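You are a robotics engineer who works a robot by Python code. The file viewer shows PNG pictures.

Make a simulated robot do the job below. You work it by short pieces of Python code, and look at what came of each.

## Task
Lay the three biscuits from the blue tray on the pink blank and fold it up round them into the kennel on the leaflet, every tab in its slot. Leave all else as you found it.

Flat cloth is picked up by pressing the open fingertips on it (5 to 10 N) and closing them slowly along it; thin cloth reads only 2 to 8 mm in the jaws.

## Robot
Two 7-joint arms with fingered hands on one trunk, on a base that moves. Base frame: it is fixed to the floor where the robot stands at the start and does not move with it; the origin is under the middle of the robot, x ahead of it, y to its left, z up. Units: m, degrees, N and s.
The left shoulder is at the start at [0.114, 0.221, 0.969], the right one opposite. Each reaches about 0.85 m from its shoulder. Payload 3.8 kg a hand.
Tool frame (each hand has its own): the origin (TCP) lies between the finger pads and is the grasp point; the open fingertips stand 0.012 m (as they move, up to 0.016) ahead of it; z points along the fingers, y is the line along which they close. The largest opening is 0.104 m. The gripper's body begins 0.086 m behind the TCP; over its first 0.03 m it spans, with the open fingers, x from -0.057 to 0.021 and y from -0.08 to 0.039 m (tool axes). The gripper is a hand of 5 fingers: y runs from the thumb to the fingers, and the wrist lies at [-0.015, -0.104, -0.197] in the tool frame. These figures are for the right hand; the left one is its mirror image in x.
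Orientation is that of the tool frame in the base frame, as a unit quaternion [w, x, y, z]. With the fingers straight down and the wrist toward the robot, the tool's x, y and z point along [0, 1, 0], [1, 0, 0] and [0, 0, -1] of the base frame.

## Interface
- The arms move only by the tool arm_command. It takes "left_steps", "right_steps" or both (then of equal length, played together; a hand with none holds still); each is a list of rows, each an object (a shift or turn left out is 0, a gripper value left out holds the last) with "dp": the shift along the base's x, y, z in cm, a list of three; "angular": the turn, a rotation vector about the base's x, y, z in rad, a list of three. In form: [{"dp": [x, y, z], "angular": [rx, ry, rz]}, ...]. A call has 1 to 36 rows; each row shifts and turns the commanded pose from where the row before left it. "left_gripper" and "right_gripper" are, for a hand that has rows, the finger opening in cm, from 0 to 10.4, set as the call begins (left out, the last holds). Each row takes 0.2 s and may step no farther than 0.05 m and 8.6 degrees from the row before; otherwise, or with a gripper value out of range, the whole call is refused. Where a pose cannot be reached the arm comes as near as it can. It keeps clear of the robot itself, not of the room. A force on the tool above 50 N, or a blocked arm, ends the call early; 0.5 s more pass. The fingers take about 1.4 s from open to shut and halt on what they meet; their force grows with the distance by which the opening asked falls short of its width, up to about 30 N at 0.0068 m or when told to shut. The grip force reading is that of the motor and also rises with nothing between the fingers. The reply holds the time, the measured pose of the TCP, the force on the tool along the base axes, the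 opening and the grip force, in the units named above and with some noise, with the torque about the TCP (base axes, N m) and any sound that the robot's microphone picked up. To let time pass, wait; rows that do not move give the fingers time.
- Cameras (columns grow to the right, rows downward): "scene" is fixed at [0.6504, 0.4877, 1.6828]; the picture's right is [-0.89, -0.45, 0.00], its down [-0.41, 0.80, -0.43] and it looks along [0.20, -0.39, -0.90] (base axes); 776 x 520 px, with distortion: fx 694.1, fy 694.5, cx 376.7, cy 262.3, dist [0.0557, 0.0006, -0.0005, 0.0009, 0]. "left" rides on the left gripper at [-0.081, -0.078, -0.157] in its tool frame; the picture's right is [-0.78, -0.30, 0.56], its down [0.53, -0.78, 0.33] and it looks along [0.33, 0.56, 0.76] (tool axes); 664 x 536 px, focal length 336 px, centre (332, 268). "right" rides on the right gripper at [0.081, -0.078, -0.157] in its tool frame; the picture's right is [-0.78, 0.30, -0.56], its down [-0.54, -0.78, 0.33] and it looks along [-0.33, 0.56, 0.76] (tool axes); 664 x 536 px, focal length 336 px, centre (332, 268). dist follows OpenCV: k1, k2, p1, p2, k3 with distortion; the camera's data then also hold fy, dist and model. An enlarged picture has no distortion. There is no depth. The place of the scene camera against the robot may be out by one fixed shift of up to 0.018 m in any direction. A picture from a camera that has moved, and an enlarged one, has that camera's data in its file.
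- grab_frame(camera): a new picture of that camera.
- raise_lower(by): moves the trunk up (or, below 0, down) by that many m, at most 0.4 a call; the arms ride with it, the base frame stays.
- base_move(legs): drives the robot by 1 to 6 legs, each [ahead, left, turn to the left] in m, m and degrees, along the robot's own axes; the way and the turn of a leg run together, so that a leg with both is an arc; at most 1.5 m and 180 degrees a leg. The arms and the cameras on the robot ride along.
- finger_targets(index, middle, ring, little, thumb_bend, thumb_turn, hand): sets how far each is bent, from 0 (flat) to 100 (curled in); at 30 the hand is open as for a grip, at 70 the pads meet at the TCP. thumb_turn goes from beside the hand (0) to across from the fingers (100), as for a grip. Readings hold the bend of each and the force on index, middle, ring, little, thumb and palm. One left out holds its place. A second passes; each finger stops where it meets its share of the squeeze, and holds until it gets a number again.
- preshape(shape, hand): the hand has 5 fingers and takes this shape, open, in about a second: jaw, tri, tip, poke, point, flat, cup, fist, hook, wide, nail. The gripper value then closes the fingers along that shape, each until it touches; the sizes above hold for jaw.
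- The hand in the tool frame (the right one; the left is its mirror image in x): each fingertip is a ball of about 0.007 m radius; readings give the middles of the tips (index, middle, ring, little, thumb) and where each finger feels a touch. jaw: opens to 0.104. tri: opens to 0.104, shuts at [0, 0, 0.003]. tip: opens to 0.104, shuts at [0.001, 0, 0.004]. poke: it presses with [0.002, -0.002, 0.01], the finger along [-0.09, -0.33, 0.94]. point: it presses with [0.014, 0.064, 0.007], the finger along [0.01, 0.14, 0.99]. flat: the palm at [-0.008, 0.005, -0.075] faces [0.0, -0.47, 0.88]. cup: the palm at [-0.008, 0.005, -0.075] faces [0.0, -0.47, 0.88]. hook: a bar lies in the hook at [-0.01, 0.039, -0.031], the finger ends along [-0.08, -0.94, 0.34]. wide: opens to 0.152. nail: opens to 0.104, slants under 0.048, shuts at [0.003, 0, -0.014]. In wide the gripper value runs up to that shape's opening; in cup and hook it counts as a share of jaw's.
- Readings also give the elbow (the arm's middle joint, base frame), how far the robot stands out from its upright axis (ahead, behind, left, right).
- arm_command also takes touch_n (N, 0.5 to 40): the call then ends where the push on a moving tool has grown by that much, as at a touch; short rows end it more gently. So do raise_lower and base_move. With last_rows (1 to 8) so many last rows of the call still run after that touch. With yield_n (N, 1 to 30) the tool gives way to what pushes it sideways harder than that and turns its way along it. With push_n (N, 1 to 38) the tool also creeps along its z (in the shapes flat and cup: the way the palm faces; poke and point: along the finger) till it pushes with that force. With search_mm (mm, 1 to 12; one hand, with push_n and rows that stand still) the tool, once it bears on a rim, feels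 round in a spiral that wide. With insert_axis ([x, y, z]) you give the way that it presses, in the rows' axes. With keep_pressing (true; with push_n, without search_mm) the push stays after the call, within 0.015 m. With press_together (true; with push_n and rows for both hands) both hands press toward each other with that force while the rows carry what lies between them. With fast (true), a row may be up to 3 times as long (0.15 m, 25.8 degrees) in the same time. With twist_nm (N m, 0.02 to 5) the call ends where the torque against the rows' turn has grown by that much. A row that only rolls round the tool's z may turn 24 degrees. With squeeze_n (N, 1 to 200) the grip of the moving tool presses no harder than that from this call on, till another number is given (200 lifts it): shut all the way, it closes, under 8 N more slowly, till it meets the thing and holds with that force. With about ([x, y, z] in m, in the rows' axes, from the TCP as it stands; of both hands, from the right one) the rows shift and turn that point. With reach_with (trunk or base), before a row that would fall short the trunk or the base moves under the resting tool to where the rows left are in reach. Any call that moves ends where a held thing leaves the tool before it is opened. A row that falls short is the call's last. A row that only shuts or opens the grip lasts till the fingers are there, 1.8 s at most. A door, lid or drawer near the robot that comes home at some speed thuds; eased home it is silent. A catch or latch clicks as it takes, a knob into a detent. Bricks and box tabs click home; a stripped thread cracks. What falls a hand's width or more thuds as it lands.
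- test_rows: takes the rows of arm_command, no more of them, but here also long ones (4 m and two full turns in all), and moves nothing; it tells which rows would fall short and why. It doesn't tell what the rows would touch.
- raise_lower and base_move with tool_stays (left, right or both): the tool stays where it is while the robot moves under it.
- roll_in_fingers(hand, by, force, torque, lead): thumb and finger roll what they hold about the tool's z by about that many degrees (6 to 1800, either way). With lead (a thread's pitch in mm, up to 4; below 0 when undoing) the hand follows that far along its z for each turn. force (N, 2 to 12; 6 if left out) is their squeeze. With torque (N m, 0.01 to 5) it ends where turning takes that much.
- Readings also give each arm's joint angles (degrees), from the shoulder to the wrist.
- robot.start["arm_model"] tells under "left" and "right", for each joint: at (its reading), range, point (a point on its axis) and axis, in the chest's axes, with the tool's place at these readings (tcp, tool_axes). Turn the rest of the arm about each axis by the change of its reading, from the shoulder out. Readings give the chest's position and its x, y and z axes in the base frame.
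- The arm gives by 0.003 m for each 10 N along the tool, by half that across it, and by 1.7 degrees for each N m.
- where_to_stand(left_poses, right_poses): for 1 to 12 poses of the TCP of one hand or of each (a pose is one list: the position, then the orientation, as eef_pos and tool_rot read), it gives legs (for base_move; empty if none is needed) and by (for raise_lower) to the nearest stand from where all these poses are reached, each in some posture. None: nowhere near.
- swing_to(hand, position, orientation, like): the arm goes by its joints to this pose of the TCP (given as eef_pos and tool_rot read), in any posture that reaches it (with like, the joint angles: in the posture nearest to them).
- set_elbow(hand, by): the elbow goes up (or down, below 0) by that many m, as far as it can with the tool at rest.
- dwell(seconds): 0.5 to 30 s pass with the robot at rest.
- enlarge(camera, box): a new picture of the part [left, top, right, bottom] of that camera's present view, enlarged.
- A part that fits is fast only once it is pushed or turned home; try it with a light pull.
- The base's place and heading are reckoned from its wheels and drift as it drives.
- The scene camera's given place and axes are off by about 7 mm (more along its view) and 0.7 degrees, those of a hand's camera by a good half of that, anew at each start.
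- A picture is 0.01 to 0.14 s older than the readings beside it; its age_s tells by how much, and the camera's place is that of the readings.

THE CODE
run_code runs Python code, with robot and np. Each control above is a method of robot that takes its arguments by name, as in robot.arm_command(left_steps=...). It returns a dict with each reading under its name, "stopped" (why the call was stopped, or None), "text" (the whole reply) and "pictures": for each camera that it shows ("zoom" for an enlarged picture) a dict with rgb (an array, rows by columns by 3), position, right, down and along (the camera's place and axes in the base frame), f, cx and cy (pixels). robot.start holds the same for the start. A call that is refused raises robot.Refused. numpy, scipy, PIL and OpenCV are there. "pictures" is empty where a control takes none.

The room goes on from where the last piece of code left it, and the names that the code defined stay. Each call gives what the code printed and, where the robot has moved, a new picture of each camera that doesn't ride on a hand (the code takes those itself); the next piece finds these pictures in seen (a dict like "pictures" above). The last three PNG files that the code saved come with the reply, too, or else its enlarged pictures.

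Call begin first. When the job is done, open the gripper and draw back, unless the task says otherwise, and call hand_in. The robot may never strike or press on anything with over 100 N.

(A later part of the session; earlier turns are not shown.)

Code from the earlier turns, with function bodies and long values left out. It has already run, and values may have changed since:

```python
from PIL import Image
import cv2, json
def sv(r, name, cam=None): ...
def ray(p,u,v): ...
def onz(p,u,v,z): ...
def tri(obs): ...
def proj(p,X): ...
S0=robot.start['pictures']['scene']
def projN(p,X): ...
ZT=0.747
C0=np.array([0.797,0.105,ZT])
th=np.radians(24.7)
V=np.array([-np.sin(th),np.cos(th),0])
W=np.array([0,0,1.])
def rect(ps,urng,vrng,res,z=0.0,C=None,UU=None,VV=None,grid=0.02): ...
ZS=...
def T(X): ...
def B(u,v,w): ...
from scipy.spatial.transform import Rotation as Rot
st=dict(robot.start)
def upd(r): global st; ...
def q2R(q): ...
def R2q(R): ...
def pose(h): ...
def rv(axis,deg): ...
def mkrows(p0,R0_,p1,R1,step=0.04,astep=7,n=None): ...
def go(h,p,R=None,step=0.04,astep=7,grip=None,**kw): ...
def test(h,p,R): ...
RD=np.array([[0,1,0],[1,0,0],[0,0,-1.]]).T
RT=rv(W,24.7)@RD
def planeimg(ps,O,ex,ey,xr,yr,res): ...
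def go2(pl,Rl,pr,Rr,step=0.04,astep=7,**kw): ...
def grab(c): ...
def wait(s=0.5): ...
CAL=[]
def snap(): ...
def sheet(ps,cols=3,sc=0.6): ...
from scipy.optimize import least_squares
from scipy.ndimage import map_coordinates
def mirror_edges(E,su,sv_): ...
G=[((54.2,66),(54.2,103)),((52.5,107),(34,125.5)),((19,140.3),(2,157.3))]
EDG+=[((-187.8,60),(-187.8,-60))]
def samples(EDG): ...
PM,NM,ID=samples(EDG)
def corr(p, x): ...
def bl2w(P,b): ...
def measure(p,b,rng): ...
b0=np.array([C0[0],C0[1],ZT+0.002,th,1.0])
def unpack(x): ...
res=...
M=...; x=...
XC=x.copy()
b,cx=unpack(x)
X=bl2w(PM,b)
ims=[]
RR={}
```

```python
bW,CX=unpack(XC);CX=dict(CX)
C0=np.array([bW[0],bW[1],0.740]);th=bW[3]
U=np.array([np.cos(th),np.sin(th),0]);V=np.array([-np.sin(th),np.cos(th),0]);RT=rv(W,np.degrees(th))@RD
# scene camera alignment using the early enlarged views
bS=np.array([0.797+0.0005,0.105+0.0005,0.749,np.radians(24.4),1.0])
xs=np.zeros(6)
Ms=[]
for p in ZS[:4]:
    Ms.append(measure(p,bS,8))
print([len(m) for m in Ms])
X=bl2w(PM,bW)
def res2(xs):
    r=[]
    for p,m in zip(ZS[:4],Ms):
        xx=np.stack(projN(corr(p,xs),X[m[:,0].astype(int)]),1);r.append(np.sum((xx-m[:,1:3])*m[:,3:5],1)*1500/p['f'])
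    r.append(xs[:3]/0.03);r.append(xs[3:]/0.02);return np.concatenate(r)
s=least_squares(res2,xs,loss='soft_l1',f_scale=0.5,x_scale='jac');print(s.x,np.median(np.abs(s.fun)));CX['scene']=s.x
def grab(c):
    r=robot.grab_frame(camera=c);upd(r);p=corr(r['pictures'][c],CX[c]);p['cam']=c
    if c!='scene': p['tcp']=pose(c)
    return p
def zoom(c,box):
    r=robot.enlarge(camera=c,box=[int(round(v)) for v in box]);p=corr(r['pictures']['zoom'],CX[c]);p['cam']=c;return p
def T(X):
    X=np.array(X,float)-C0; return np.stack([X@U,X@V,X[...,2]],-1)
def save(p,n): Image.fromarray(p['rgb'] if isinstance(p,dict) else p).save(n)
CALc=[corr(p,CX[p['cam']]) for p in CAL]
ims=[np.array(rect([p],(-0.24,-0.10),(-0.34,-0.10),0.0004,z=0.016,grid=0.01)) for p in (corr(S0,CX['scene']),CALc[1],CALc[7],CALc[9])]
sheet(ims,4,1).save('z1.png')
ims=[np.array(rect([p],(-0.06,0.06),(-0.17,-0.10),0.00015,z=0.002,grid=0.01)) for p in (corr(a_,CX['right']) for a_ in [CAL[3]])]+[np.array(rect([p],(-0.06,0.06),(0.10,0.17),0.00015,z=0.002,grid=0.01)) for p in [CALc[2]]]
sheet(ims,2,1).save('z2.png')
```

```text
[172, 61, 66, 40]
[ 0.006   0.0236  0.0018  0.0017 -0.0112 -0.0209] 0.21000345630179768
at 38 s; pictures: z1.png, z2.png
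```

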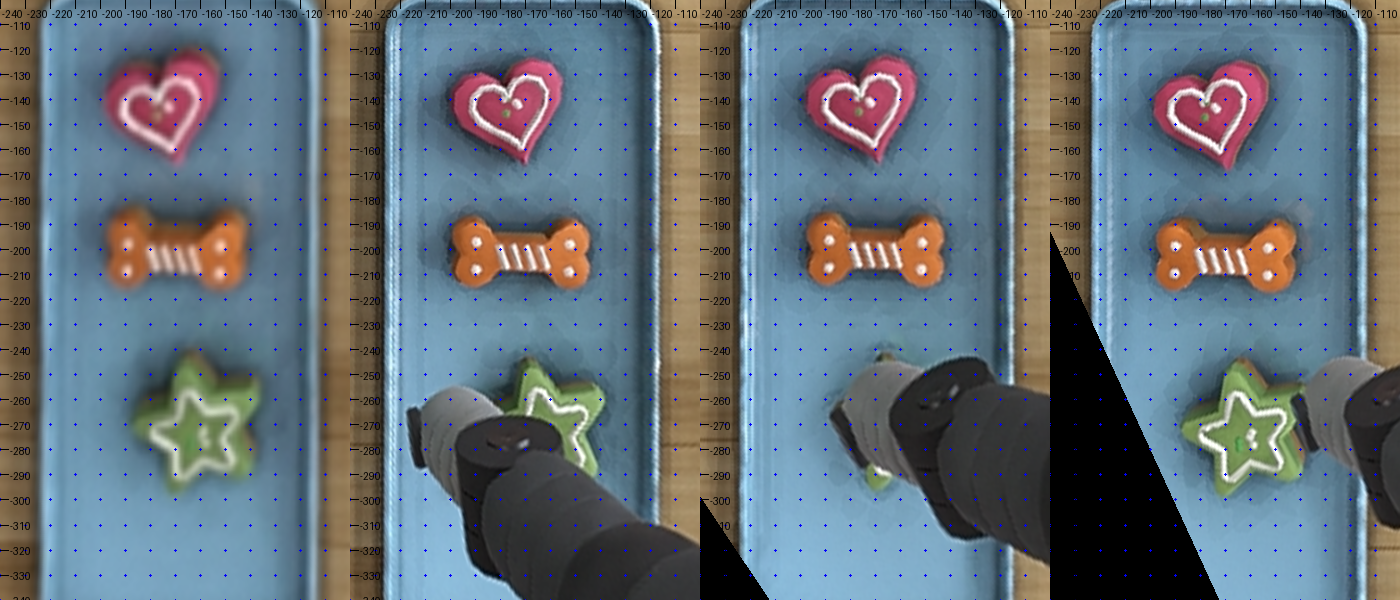

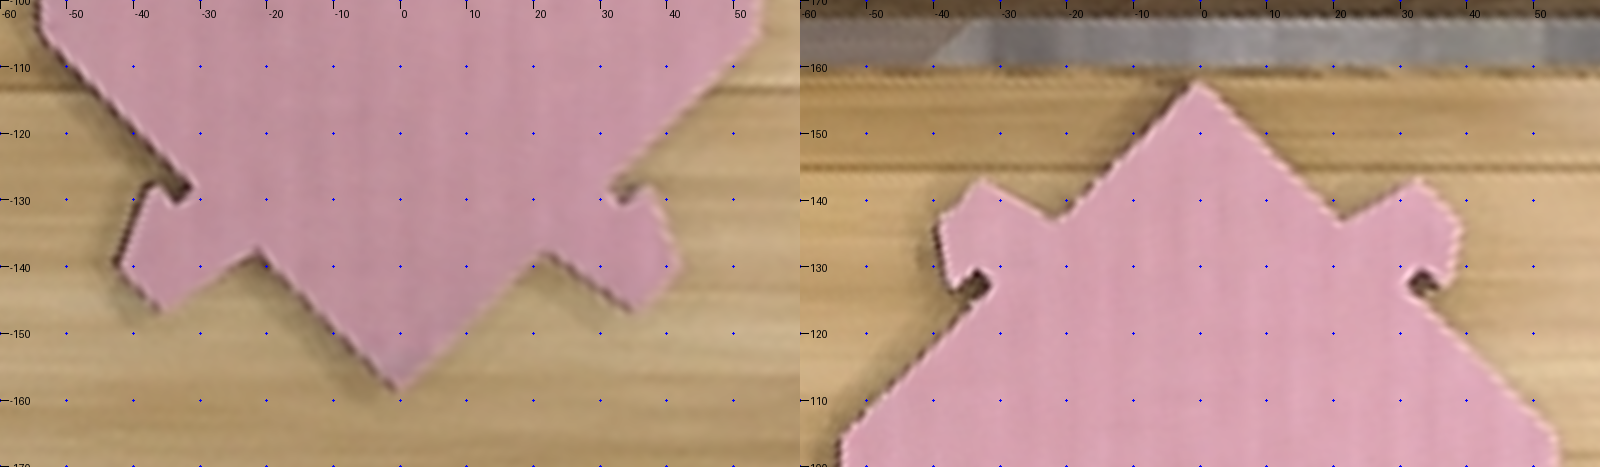

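```python
go2(B(-0.10,0.25,0.16),rv(W,-45)@rv(V,-25)@RT,B(-0.06,-0.06,0.15),RT)
ims=[];SH={}
def tipbox(c,p,half,full):
    xy=proj(full,p);w=half;h=half*536/664
    x0=min(max(xy[0]-w,0),full['rgb'].shape[1]-2*w);y0=min(max(xy[1]-h,0),full['rgb'].shape[0]-2*h)
    return [x0,y0,x0+2*w,y0+2*h]
full=grab('left')
for shp,g in(('tip',6),('tri',6),('nail',4),('nail',1),('poke',None),('point',None)):
    upd(robot.preshape(shape=shp,hand='right'))
    if g is not None: upd(robot.arm_command(right_steps=[{}],right_gripper=g))
    print(shp,g,st['right_grip_width'],st['right_bend'],st['right_fingertips'])
    ims.append(zoom('left',tipbox('left',pose('right')[0]+0.04*W,140,full)))
sheet(ims,3,0.8).save('z1.png')
```

```text
tip 6 0.0574 [47.0, 93.0, 95.0, 96.0, 48.0, 100.0] [[0.0009, 0.0367, 0.0042], [-0.0089, -0.0041, -0.0479], [-0.0256, -0.0079, -0.0545], [-0.0366, -0.0084, -0.0619], [-0.0004, -0.0385, 0.0032]]
tri 6 0.0604 [46.0, 47.0, 95.0, 96.0, 47.0, 100.0] [[0.0083, 0.0377, 0.0041], [-0.0091, 0.037, 0.0042], [-0.0256, -0.0079, -0.0545], [-0.0366, -0.0084, -0.0619], [-0.0006, -0.0377, 0.0028]]
nail 4 0.0404 [65.0, 93.0, 95.0, 96.0, 43.0, 100.0] [[0.0023, 0.0264, -0.0141], [-0.0095, -0.0033, -0.047], [-0.0251, -0.0069, -0.0558], [-0.0356, -0.0078, -0.0614], [0.0008, -0.0268, -0.0146]]
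nail 1 0.0096 [74.0, 93.0, 95.0, 96.0, 50.0, 100.0] [[0.0048, 0.0124, -0.0137], [-0.0086, -0.005, -0.0468], [-0.0246, -0.007, -0.0552], [-0.0356, -0.0078, -0.0614], [0.0034, -0.0131, -0.0142]]
poke None 0.0001 [65.0, 92.0, 92.0, 92.0, 100.0, 96.0] [[0.0025, 0.007, 0.0052], [-0.0091, -0.0031, -0.0459], [-0.0257, -0.0067, -0.0505], [-0.0386, -0.0096, -0.0563], [0.0099, 0.0003, -0.0392]]
point None 0.0001 [27.0, 98.0, 98.0, 95.0, 100.0, 59.0] [[0.0145, 0.0645, -0.0001], [-0.01, -0.007, -0.055], [-0.0249, -0.0105, -0.0583], [-0.0381, -0.0108, -0.0597], [0.0171, 0.0328, -0.027]]
at 55 s; pictures: scene, z1.png
```

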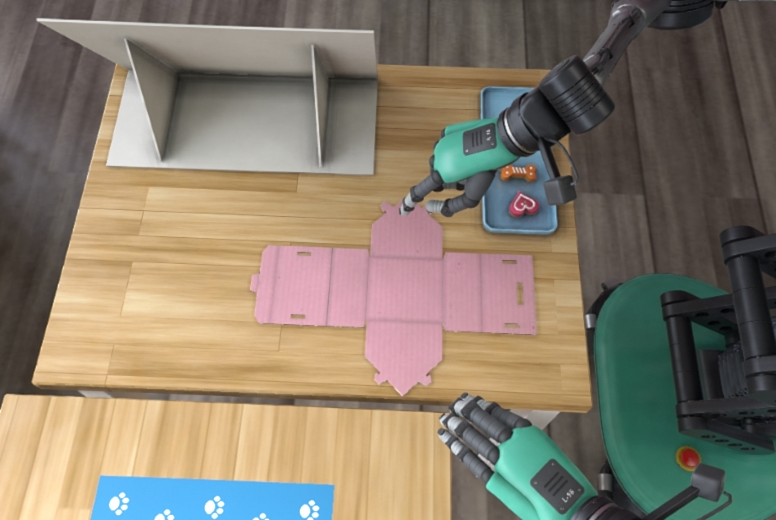

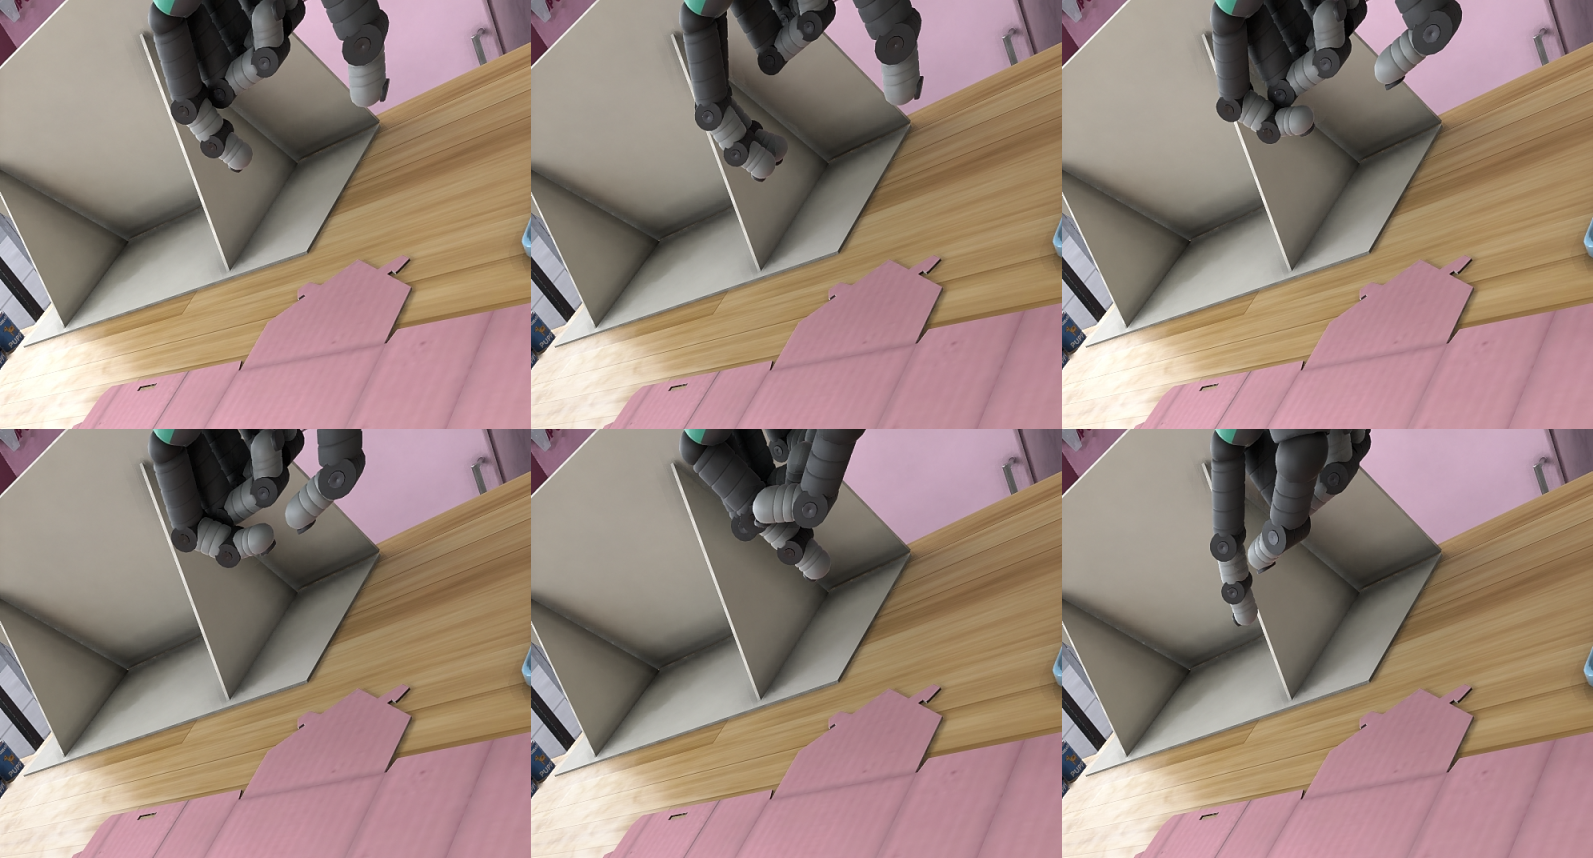

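```python
def tips(h):
    p,R=pose(h); return p+np.array(st[h+'_fingertips'])@R.T
def F(h): return T(C0+np.array(st[h+'_force']))-np.array([0,0,0.740])
def Fv(h):
    f=np.array(st[h+'_force']);return np.array([f@U,f@V,f[2]])
def T(X):
    X=np.array(X,float)-C0; return np.stack([X@U,X@V,X[...,2]],-1)
print(T(pose('right')[0]))
upd(robot.preshape(shape='tip',hand='right'))
go('right',B(0,0,0.06),RT,grip=3)
go('right',B(0,0,0.022),RT)
print(T(tips('right'))*1000)
r=go('right',B(0,0,0.005),RT,step=0.001,touch_n=2)
print(r['text'])
print(T(tips('right'))*1000)
go('right',B(0,0,0.08),RT)
```

```text
[-0.0612 -0.0603  0.1492]
[[ 23.7121   0.5592  17.9725]
 [ -1.6227  -8.0575  68.5688]
 [ -4.7814 -23.9884  76.6241]
 [ -5.1564 -35.6058  83.9981]
 [-20.8891   0.5663  18.1216]]
STOPPED: stopped in row 11 (right hand): the force on the tool changed by as much as was asked; the commanded pose now lies on the row's line, as far along as the tool got
time: 60.9
left_eef_pos: [0.5924, 0.3065, 0.8964]
left_tool_rot: [0.178, 0.797, 0.562, 0.127]
left_force: [0.1, -0.5, -0.7]
left_ft_torque: [-0.01, 0.01, 0.0]
left_grip_width: 0.1035
left_grasp_force: 0.1
left_shape: jaw
left_bend: [30.0, 30.0, 30.0, 30.0, 30.0, 97.0]
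left_finger forces: [0.1, 0.0, 0.1, 0.1, 0.1, 0.0]
left_fingertips: [[-0.0054, 0.0582, 0.0027], [0.0105, 0.059, 0.0039], [0.0285, 0.0599, -0.0004], [0.0438, 0.0572, -0.019], [-0.0004, -0.0586, 0.0019]]
left_joint angles: [42.7, 80.5, -36.5, 108.4, 115.9, -31.9, -40.8]
left_elbow: [0.1032, 0.3475, 1.0491]
right_eef_pos: [0.7914, 0.1266, 0.7541]
right_tool_rot: [-0.001, 0.535, 0.845, 0.0]
right_force: [0.0, -0.8, 2.0]
right_ft_torque: [0.01, 0.0, 0.01]
right_grip_width: 0.0308
right_grasp_force: 0.0
right_shape: tip
right_bend: [59.0, 93.0, 95.0, 96.0, 58.0, 100.0]
right_finger forces: [1.2, 0.0, 0.0, 0.1, 0.0, 0.0]
right_fingertips: [[-0.0004, 0.0216, 0.004], [-0.0088, -0.0039, -0.0481], [-0.0247, -0.0068, -0.0548], [-0.0363, -0.0072, -0.0622], [-0.0002, -0.023, 0.0037]]
right_touch: [[0.0036, 0.0223, 0.0116], -, -, -, -]
right_joint angles: [73.2, 9.1, -70.3, 66.2, 28.5, -68.6, 56.8]
right_elbow: [0.6048, -0.2494, 0.9625]
right joints allow a turn about the tool's z of: [50.0, -80.0]
trunk travel left (down, up): [-0.177, 0.279]
robot x, y, heading: [0.203, -0.1652, 24.9]
stands out: [0.703, 0.372, 0.574, 0.317]
chest position: [0.2301, -0.1537, 1.1011]
chest axes: [[0.8896, 0.4091, -0.2029], [-0.4178, 0.9085, -0.0001], [0.1843, 0.0848, 0.9792]]
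stopped in row 11 (right hand): the force on the tool changed by as much as was asked; the commanded pose now lies on the row's line, as far along as the tool got
[[ 20.9035   1.205   10.0762]
 [ -4.6024  -7.096   62.1892]
 [ -7.612  -22.9856  68.8654]
 [ -8.0894 -34.5949  76.2462]
 [-23.6935   1.732   10.4243]]
at 62 s; pictures: scene
```

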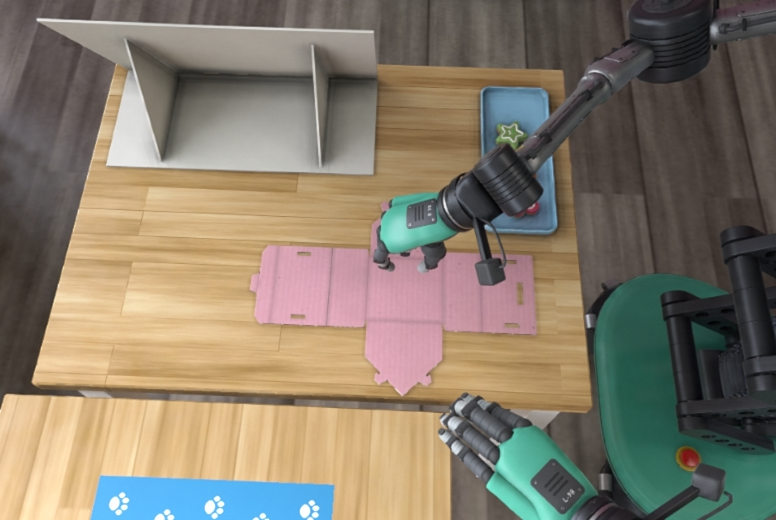

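```python
def RY(yaw): return rv(W,yaw)@RT
def info(h):
    p,R=pose(h);print(h,'tcp',(T(p)*1000).round(1),'F',Fv(h).round(1),'w',st[h+'_grip_width'],'ff',st[h+'_finger forces'],'t',st['time'])
go('right',B(-0.176,-0.138,0.08),RY(13))
upd(robot.preshape(shape='tri',hand='right'))
go('right',B(-0.1765,-0.138,0.04),RY(13),grip=5.6)
go('right',B(-0.1765,-0.138,0.034),RY(13))
info('right');print(T(tips('right'))*1000)
p=grab('right');save(zoom('right',[200,230,440,460]),'z1.png')
save(zoom('scene',[460,140,600,250]),'z2.png')
```

```text
right tcp [-177.2 -139.6   33.4] F [-0.1 -0.6  0.4] w 0.0554 ff [0.0, 0.0, 0.0, 0.0, 0.1, 0.0] t 66.0
[[-145.5025 -123.2318   29.4417]
 [-141.175  -140.3971   29.3626]
 [-178.1421 -165.4476   88.0884]
 [-176.6306 -176.73     94.7377]
 [-210.5579 -147.6099   30.3964]]
at 66 s; pictures: scene, z1.png, z2.png
```

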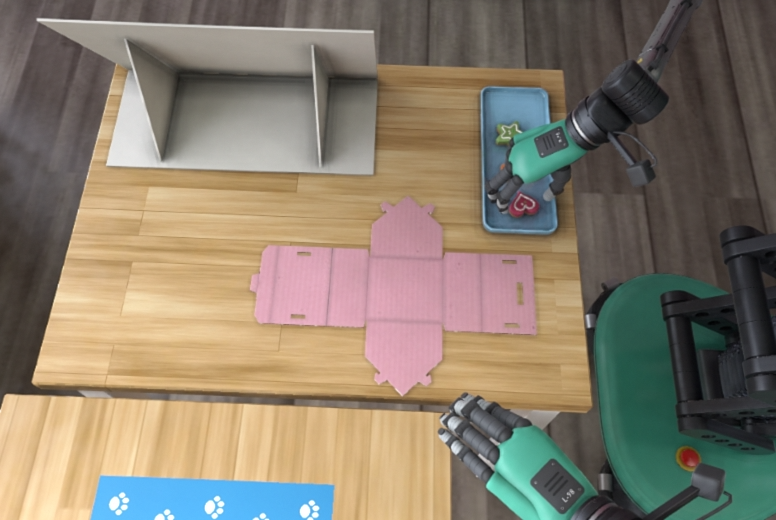

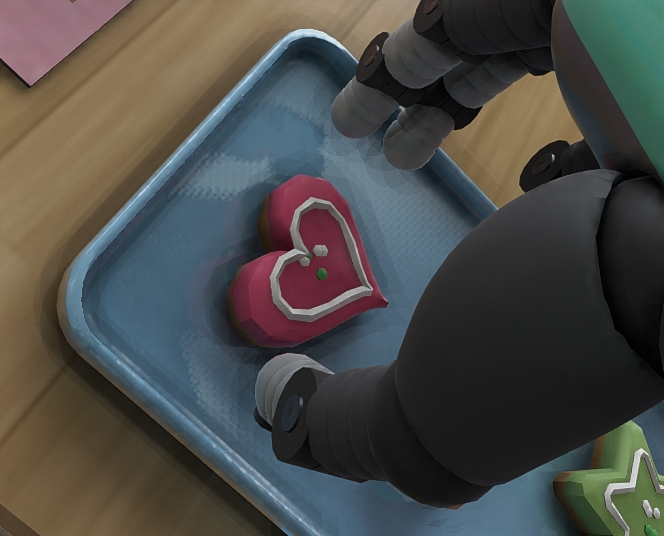

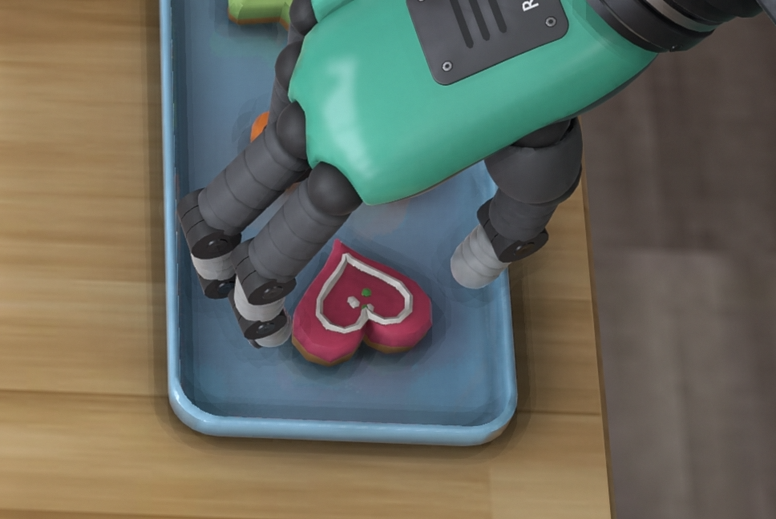

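```python
go('right',B(-0.1745,-0.136,0.028),RY(13))
info('right')
go('right',B(-0.1745,-0.136,0.010),RY(13),step=0.001,touch_n=1.5)
info('right');print(st.get('right_touch'))
p,R=pose('right');go('right',p+0.0012*W,R)
r=upd(robot.arm_command(right_steps=[{}],right_gripper=0,squeeze_n=4))
wait(0.5);info('right');print(st['right_grasp_force'],T(tips('right'))*1000)
save(zoom('right',[200,230,440,460]),'z1.png')
```

```text
right tcp [-175.1 -136.3   27.8] F [0.7 0.5 0.7] w 0.0554 ff [0.1, 0.0, 0.0, 0.1, 0.1, 0.0] t 66.6
STOPPED: stopped in row 14 (right hand): the force on the tool changed by as much as was asked; the commanded pose now lies on the row's line, as far along as the tool got
right tcp [-175.1 -138.1   16. ] F [ 0.  -0.4  1.1] w 0.0553 ff [0.0, 1.0, 0.0, 0.0, 0.0, 0.0] t 69.9
[None, [-0.013, 0.0339, 0.0128], None, None, None]
right tcp [-174.6 -138.2   16.8] F [1.  0.4 0.2] w 0.0366 ff [1.8, 1.3, 0.1, 0.0, 2.7, 0.1] t 72.7
3.0 [[-152.276  -124.1837   12.6059]
 [-150.0816 -141.9397   12.4365]
 [-175.8769 -163.5876   76.2383]
 [-174.1127 -174.9693   82.0583]
 [-201.3968 -144.4861   13.7765]]
at 73 s; pictures: scene, z1.png
```

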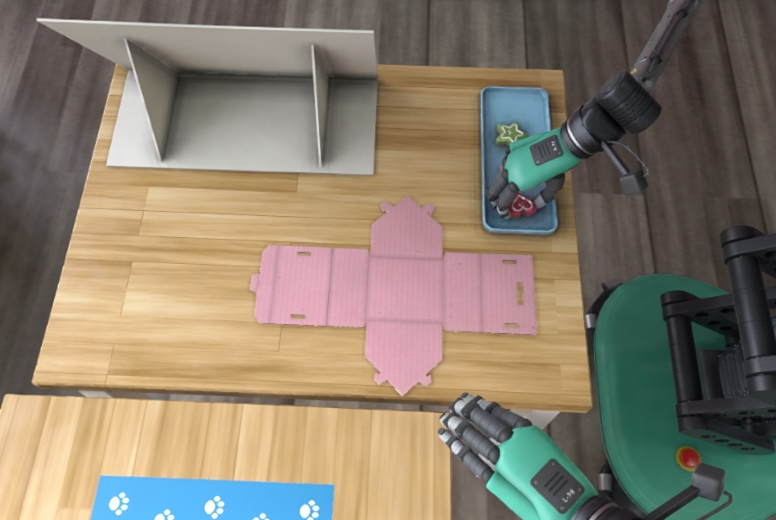

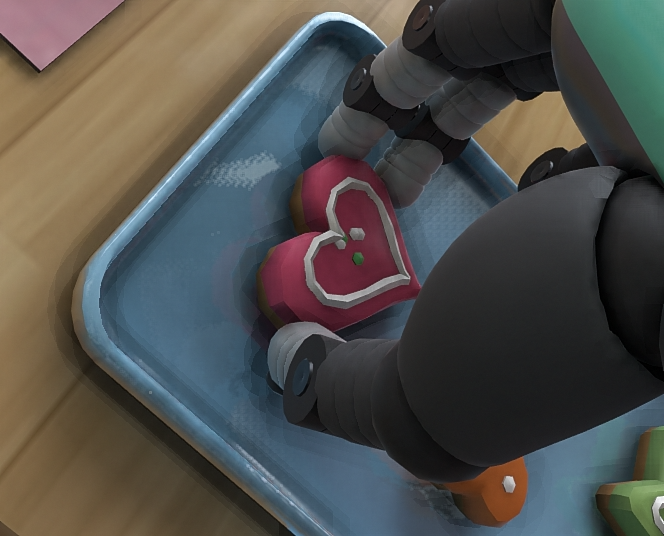

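```python
p,R=pose('right');r=go('right',p+0.012*W,R,step=0.003)
wait(0.5);info('right');print(st.get('right_touch'))
save(zoom('right',[200,230,440,460]),'z1.png')
```

```text
right tcp [-176.9 -138.5   28.8] F [ 0.4 -0.6  0.7] w 0.0359 ff [2.0, 1.9, 0.0, 0.0, 3.6, 0.1] t 74.6
[[0.0068, 0.0196, 0.0047], [-0.005, 0.0188, 0.0045], None, None, [0.0023, -0.0222, 0.0034]]
at 75 s; pictures: scene, z1.png
```

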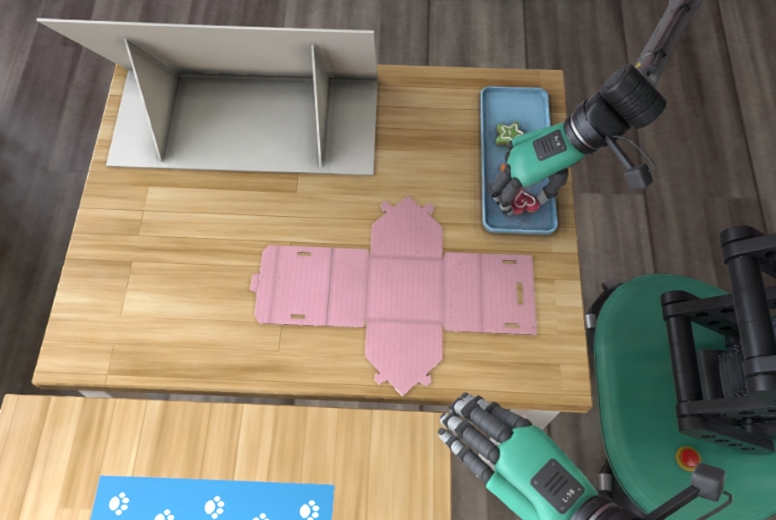

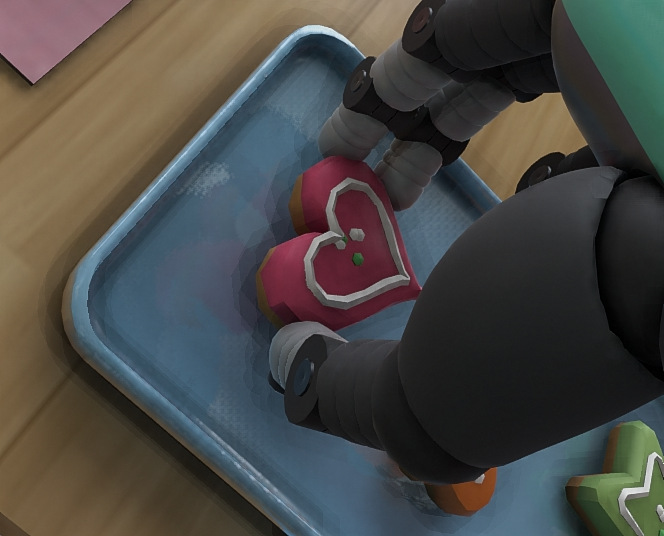

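```python
def place(h,u,v,R,openw,zlow=0.011):
    p,_=pose(h);t=T(p)
    go(h,B(t[0],t[1],0.055),None,step=0.008)
    go(h,B(u,v,0.055),R,step=0.02,astep=5)
    go(h,B(u,v,0.024),R,step=0.008)
    go(h,B(u,v,zlow),R,step=0.001,touch_n=1.5)
    info(h)
    upd(robot.arm_command(**{h+'_steps':[{},{}],h+'_gripper':openw}))
    info(h)
    p,_=pose(h);go(h,p+0.05*W,R,step=0.01)
place('right',-0.025,-0.013,RY(13),4.8)
go('right',B(-0.1715,-0.201,0.08),RY(45))
upd(robot.preshape(shape='tip',hand='right'))
print(test('right',B(-0.1715,-0.201,0.02),RY(90)))
save(zoom('scene',[345,235,465,335]),'z1.png')
```

```text
STOPPED: stopped in row 14 (right hand): the force on the tool changed by as much as was asked; the commanded pose now lies on the row's line, as far along as the tool got
right tcp [-26.3 -14.1  15.2] F [1.  0.3 1.1] w 0.0361 ff [2.1, 1.9, 0.0, 0.0, 3.7, 0.1] t 82.7
right tcp [-26.3 -14.   14.9] F [ 0.  -0.9  1.1] w 0.0486 ff [0.5, 0.0, 0.0, 0.0, 0.1, 0.1] t 84.3
every row is in reach
right fingertips at the last pose, as now bent (base frame): [[0.699, -0.078, 0.757], [0.734, -0.13, 0.807], [0.75, -0.125, 0.816], [0.76, -0.121, 0.822], [0.75, -0.183, 0.758]]
at 89 s; pictures: scene, z1.png
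```

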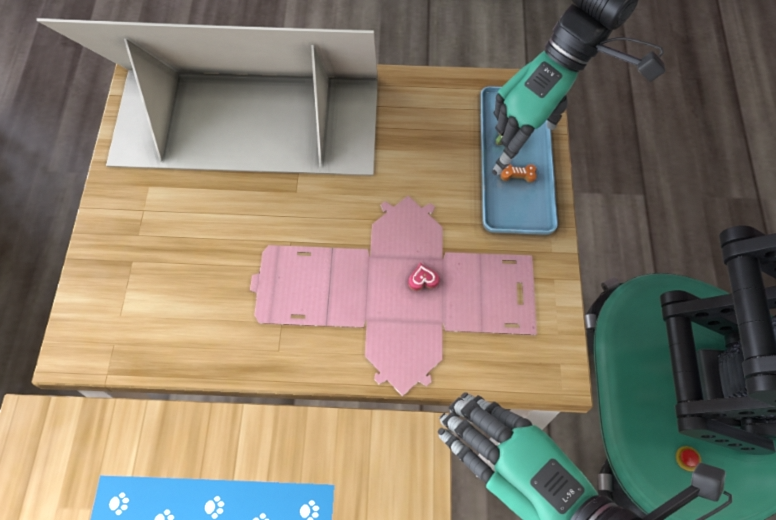

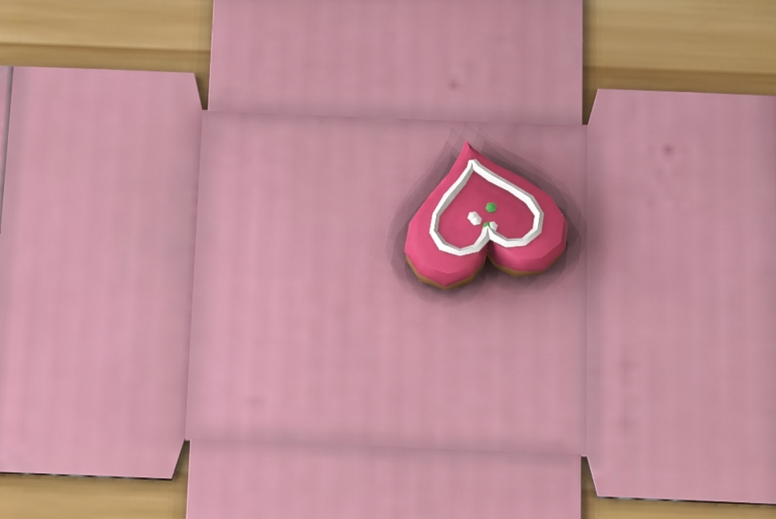

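```python
go('right',B(-0.1715,-0.201,0.06),RY(88),grip=3.4)
go('right',B(-0.1715,-0.201,0.032),RY(88),step=0.01)
go('right',B(-0.1715,-0.201,0.028),RY(88),step=0.01)
info('right');print(T(tips('right'))*1000,st['right_joint angles'])
save(zoom('right',[200,230,440,460]),'z1.png')
```

```text
right tcp [-172.7 -202.2   27.2] F [ 0.6  0.7 -0.7] w 0.0312 ff [0.1, 0.0, 0.0, 0.1, 0.1, 0.0] t 94.0
[[-171.0574 -178.2224   22.8054]
 [-164.4329 -206.2791   74.8084]
 [-147.935  -209.5524   82.5053]
 [-135.7904 -211.4666   90.1011]
 [-173.7314 -226.8561   23.1968]] [59.9, 56.8, -57.3, 97.1, 99.9, -68.8, -61.2]
at 94 s; pictures: scene, z1.png
```

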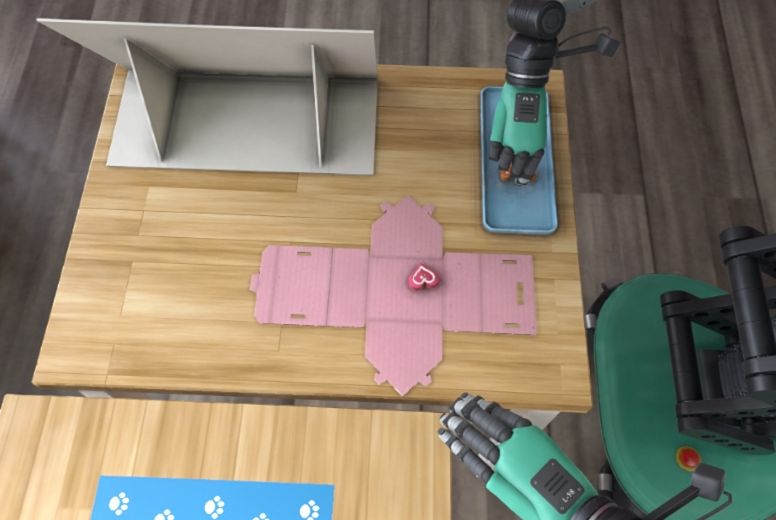

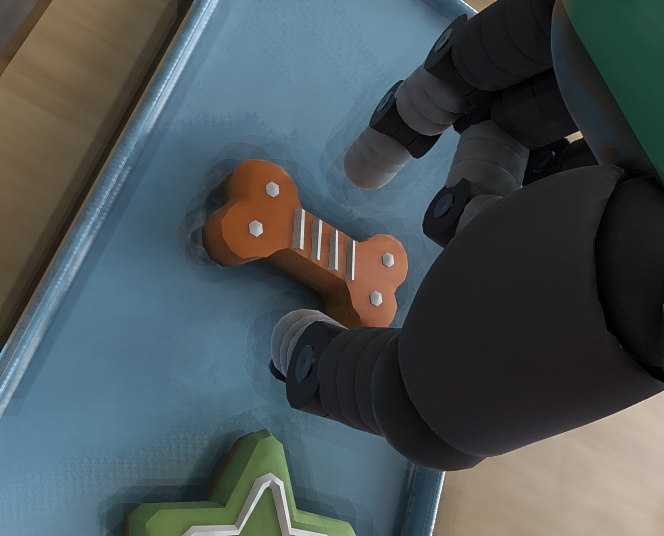

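```python
go('right',B(-0.1710,-0.2005,0.010),RY(88),step=0.001,touch_n=1.5)
info('right');print(st.get('right_touch'))
p,R=pose('right');go('right',p+0.001*W,R)
r=upd(robot.arm_command(right_steps=[{}],right_gripper=0,squeeze_n=4))
wait(0.5);info('right')
p,R=pose('right');r=go('right',p+0.012*W,R,step=0.003)
wait(0.5);info('right');print(st.get('right_touch'))
save(zoom('right',[200,230,440,460]),'z1.png')
print(test('right',B(-0.002,0.028,0.02),RY(88)))
```

```text
STOPPED: stopped in row 12 (right hand): the force on the tool changed by as much as was asked; the commanded pose now lies on the row's line, as far along as the tool got
right tcp [-173.7 -199.7   17. ] F [-0.6 -0.7  0.8] w 0.0348 ff [0.9, 0.0, 0.0, 0.0, 0.0, 0.0] t 97.0
[[0.0029, 0.0262, 0.0124], None, None, None, None]
right tcp [-172.9 -200.5   16.7] F [-0.1  0.6  0.8] w 0.0061 ff [3.9, 0.0, 0.0, 0.1, 4.0, 0.0] t 99.6
right tcp [-172.3 -197.7   28.6] F [-0.1  0.6 -0.2] w 0.0061 ff [4.1, 0.0, 0.0, 0.0, 4.0, 0.0] t 101.4
[[0.0013, 0.0041, 0.0043], None, None, None, [0.0003, -0.009, 0.0025]]
right hand would fall short: row 6 (row 6: the arm is stretched; short by 0.012 m and 0.0 degrees; the last pose is in reach with the trunk moved by -0.1 m; with reach_with the robot looks for a place from which the rows are in reach)
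right fingertips at the last pose, as now bent (base frame): [[0.774, 0.155, 0.758], [0.788, 0.148, 0.817], [0.804, 0.152, 0.824], [0.815, 0.155, 0.83], [0.784, 0.134, 0.758]]
at 101 s; pictures: scene, z1.png
```

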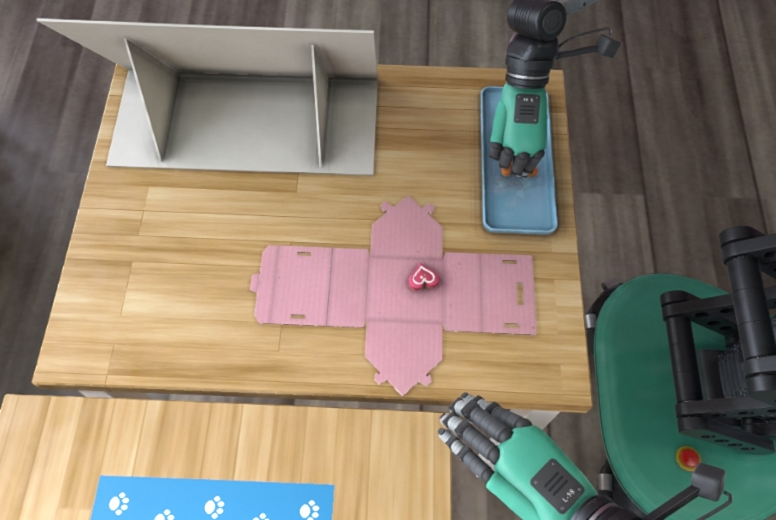

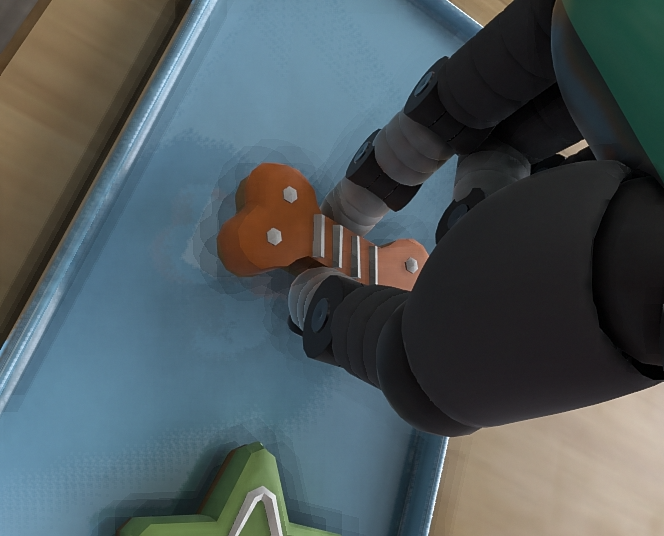

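```python
p,R=pose('right');go('right',p+0.03*W,R,step=0.008)
r=upd(robot.raise_lower(by=-0.08,tool_stays='both'))
print(st['chest position'],T(st['chest position']),st['trunk travel left (down, up)'],st['stands out'])
info('right');info('left')
S=grab('scene')
for px in[(596,360),(600,420),(610,470),(587,322),(600,482),(487,477)]:
    print(px,[T(onz(S,*px,z))[:2].round(3) for z in(0,0.1,0.25)])
print(T([*st['robot x, y, heading'][:2],0]))
print(test('right',B(-0.002,0.028,0.02),RY(88)))
```

```text
[0.2631, -0.139, 1.0101] [-0.5919 -0.008   0.2701] [-0.096, 0.361] [0.623, 0.372, 0.579, 0.55]
right tcp [-172.9 -200.9   61. ] F [-0.4  0.4  0.7] w 0.0061 ff [4.0, 0.0, 0.1, 0.1, 3.9, 0.1] t 104.8
left tcp [-102.1  250.1  157.3] F [ 0.8  0.4 -0.2] w 0.1035 ff [0.0, 0.0, 0.0, 0.0, 0.1, 0.1] t 104.8
(596, 360) [array([-0.496, -0.154]), array([-0.465, -0.12 ]), array([-0.419, -0.069])]
(600, 420) [array([-0.491, -0.005]), array([-0.46,  0.02]), array([-0.414,  0.057])]
(610, 470) [array([-0.502,  0.11 ]), array([-0.471,  0.128]), array([-0.423,  0.155])]
(587, 322) [array([-0.483, -0.254]), array([-0.453, -0.214]), array([-0.408, -0.155])]
(600, 482) [array([-0.476,  0.138]), array([-0.447,  0.154]), array([-0.402,  0.178])]
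(487, 477) [array([-0.219,  0.14 ]), array([-0.204,  0.156]), array([-0.183,  0.18 ])]
[-0.6576 -0.0056 -0.74  ]
every row is in reach
right fingertips at the last pose, as now bent (base frame): [[0.774, 0.159, 0.756], [0.788, 0.152, 0.815], [0.804, 0.156, 0.822], [0.816, 0.16, 0.828], [0.785, 0.137, 0.757]]
at 105 s; pictures: scene
```

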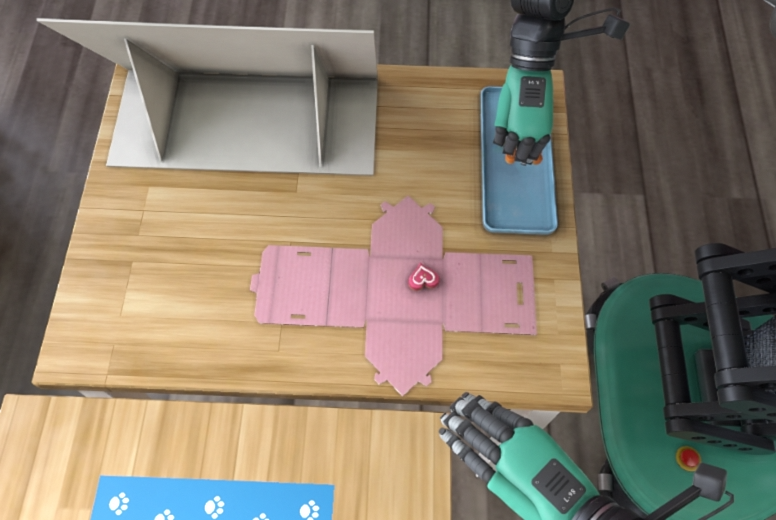

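```python
place('right',-0.002,0.030,RY(88),2.0)
go('right',B(-0.160,-0.272,0.08),RY(36))
upd(robot.preshape(shape='tri',hand='right'))
go('right',B(-0.160,-0.272,0.045),RY(36),grip=5.6,step=0.02)
go('right',B(-0.158,-0.2705,0.032),RY(36),step=0.01)
info('right');print(T(tips('right'))*1000)
pz=zoom('right',[200,230,440,460]);save(pz,'z1.png')
rect([grab('right')],(-0.22,-0.10),(-0.33,-0.22),0.0002,z=0.016,grid=0.01).save('z2.png')
save(zoom('scene',[345,235,465,335]),'z3.png')
```

```text
STOPPED: stopped in row 12 (right hand): the force on the tool changed by as much as was asked; the commanded pose now lies on the row's line, as far along as the tool got
right tcp [-1.4 31.  14.5] F [-0.5  0.3  1.4] w 0.0084 ff [5.1, 0.1, 0.0, 0.1, 4.3, 0.1] t 113.2
right tcp [-0.4 30.2 13.7] F [-0.5  0.1  1.5] w 0.0207 ff [0.5, 0.0, 0.0, 0.0, 0.4, 0.1] t 114.5
right tcp [-159.3 -269.    32. ] F [ 0.8 -1.2  0.2] w 0.0552 ff [0.1, 0.1, 0.0, 0.0, 0.0, 0.0] t 121.3
[[-136.6032 -240.996    28.0593]
 [-125.8671 -255.1955   27.8368]
 [-149.869  -293.6433   87.0693]
 [-144.2417 -302.4702   94.0025]
 [-188.0456 -289.5777   29.3077]]
at 121 s; pictures: scene, z1.png, z2.png, z3.png
```

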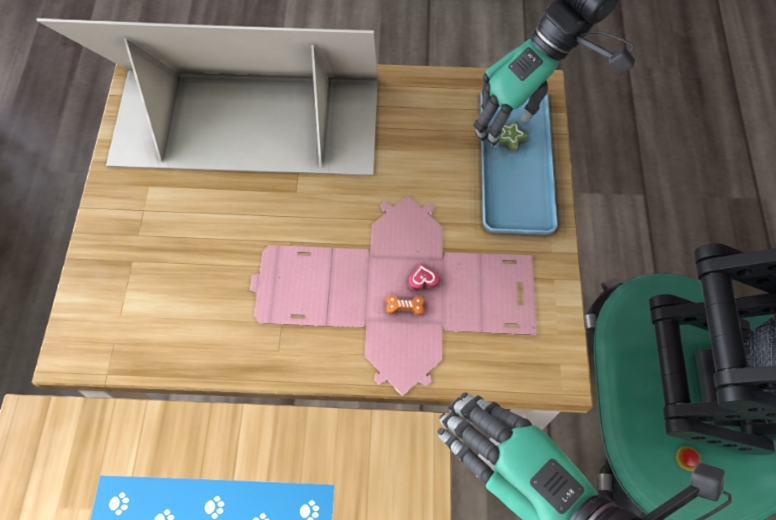

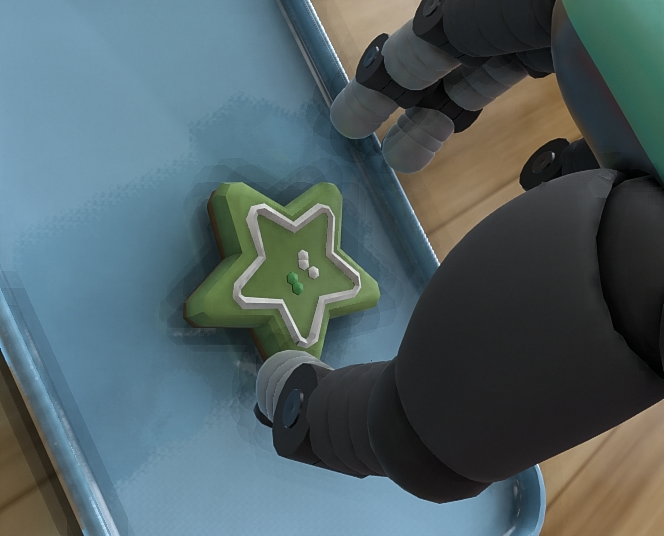

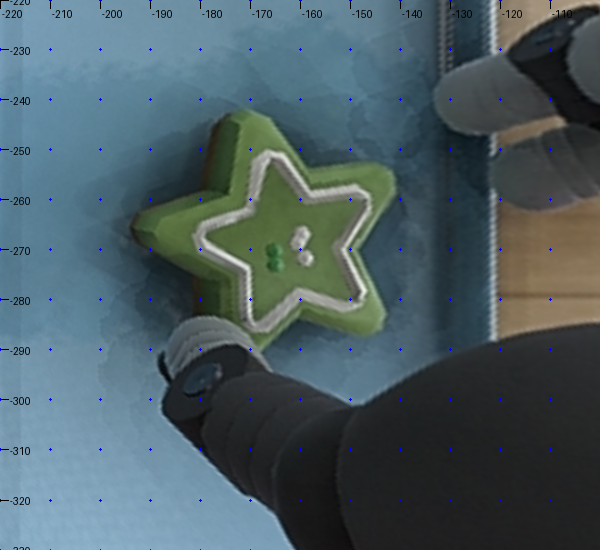

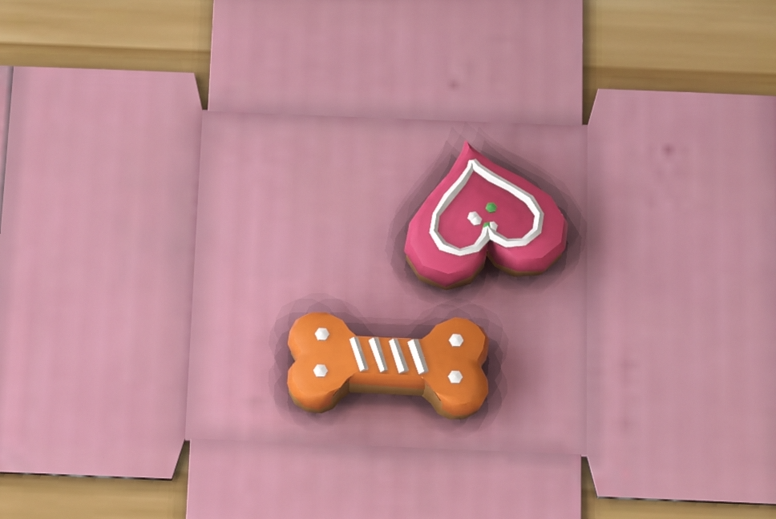

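```python
go('right',B(-0.1557,-0.2695,0.06),RY(86))
upd(robot.preshape(shape='tip',hand='right'))
go('right',B(-0.1557,-0.2695,0.045),RY(86),grip=4.4,step=0.01)
go('right',B(-0.1557,-0.2695,0.028),RY(86),step=0.01)
info('right')
go('right',B(-0.1557,-0.2695,0.010),RY(86),step=0.001,touch_n=1.5)
info('right');print(st.get('right_touch'))
save(zoom('right',[200,230,440,460]),'z2.png')
if T(pose('right')[0])[2]<0.019:
    p,R=pose('right');go('right',p+0.001*W,R)
    r=upd(robot.arm_command(right_steps=[{}],right_gripper=0,squeeze_n=4))
    wait(0.5);info('right')
    p,R=pose('right');r=go('right',p+0.012*W,R,step=0.003)
    wait(0.5);info('right');print(st.get('right_touch'))
    save(zoom('right',[200,230,440,460]),'z1.png')
print(test('right',B(0.032,-0.0155,0.02),RY(86)))
```

```text
right tcp [-154.4 -270.6   28.5] F [-0.4 -0.4  0. ] w 0.0446 ff [0.0, 0.0, 0.1, 0.0, 0.0, 0.1] t 126.2
STOPPED: stopped in row 16 (right hand): the force on the tool changed by as much as was asked; the commanded pose now lies on the row's line, as far along as the tool got
right tcp [-156.  -268.1   16.3] F [-0.6 -0.3  0.8] w 0.0444 ff [1.3, 0.0, 0.1, 0.0, 0.1, 0.1] t 130.0
[[0.0035, 0.0314, 0.0118], None, None, None, None]
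right tcp [-156.6 -268.1   16.6] F [-1.4  0.8  0.2] w 0.0371 ff [3.4, 0.0, 0.0, 0.1, 3.4, 0.1] t 132.0
right tcp [-156.1 -267.7   29.1] F [ 0.4  0.  -0.9] w 0.0371 ff [3.3, 0.0, 0.1, 0.0, 3.3, 0.1] t 133.8
[[0.0017, 0.0198, 0.0046], None, None, None, [0.0026, -0.0205, 0.0029]]
every row is in reach
right fingertips at the last pose, as now bent (base frame): [[0.82, 0.148, 0.756], [0.838, 0.125, 0.815], [0.854, 0.128, 0.822], [0.865, 0.131, 0.828], [0.839, 0.099, 0.756]]
at 134 s; pictures: scene, z2.png, z1.png
```

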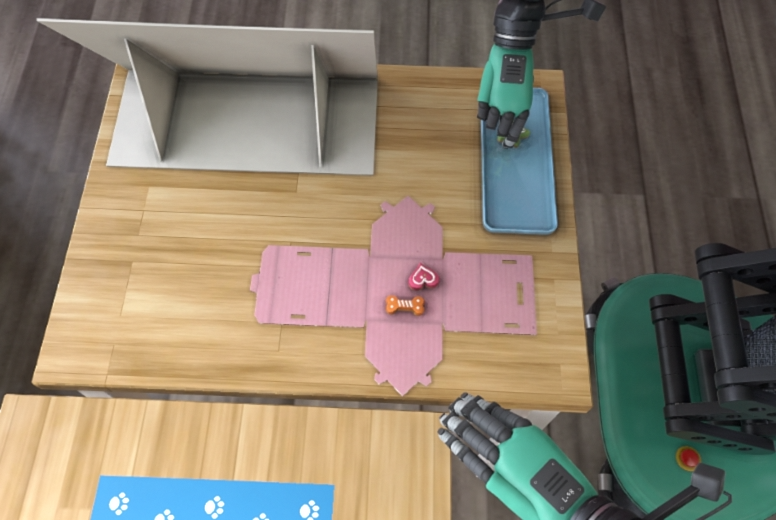

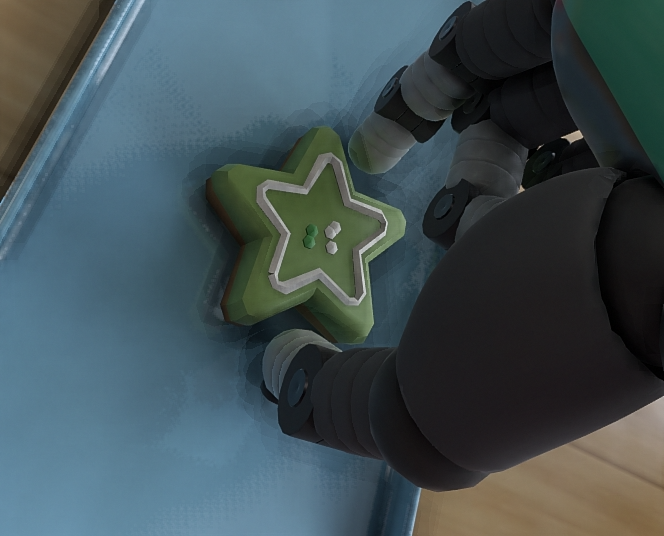

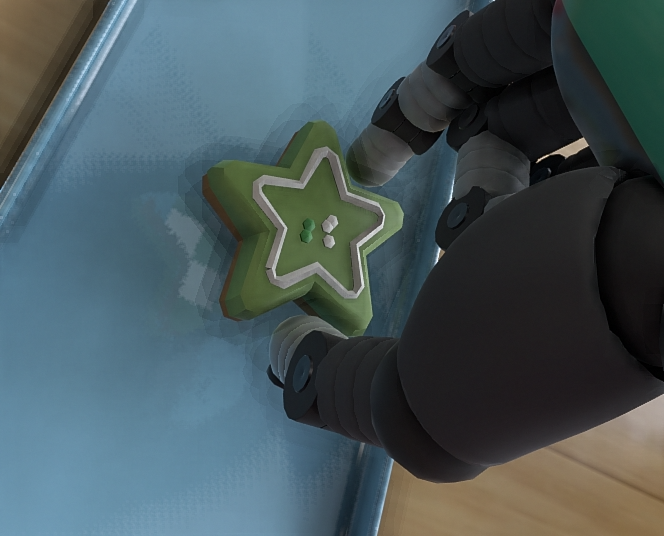

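```python
place('right',0.0325,-0.015,RY(86),4.4)
go('right',B(-0.06,-0.17,0.12),RY(40))
wait(0.5)
pr=grab('right');save(pr,'z2.png')
sheet([np.array(rect([p],(-0.07,0.07),(-0.065,0.065),0.00025,z=z,grid=0.01)) for p,z in((pr,0.013),(zoom('scene',[345,235,465,335]),0.008))],2,1).save('z1.png')
```

```text
STOPPED: stopped in row 14 (right hand): the force on the tool changed by as much as was asked; the commanded pose now lies on the row's line, as far along as the tool got
right tcp [ 32.7 -15.7  13.9] F [ 0.7 -0.9  1.6] w 0.0371 ff [5.0, 0.0, 0.0, 0.1, 3.9, 0.0] t 143.4
right tcp [ 32.6 -15.5  13.7] F [ 1.1 -0.3  0.9] w 0.0427 ff [1.0, 0.1, 0.0, 0.0, 0.2, 0.0] t 144.6
at 148 s; pictures: scene, z2.png, z1.png
```

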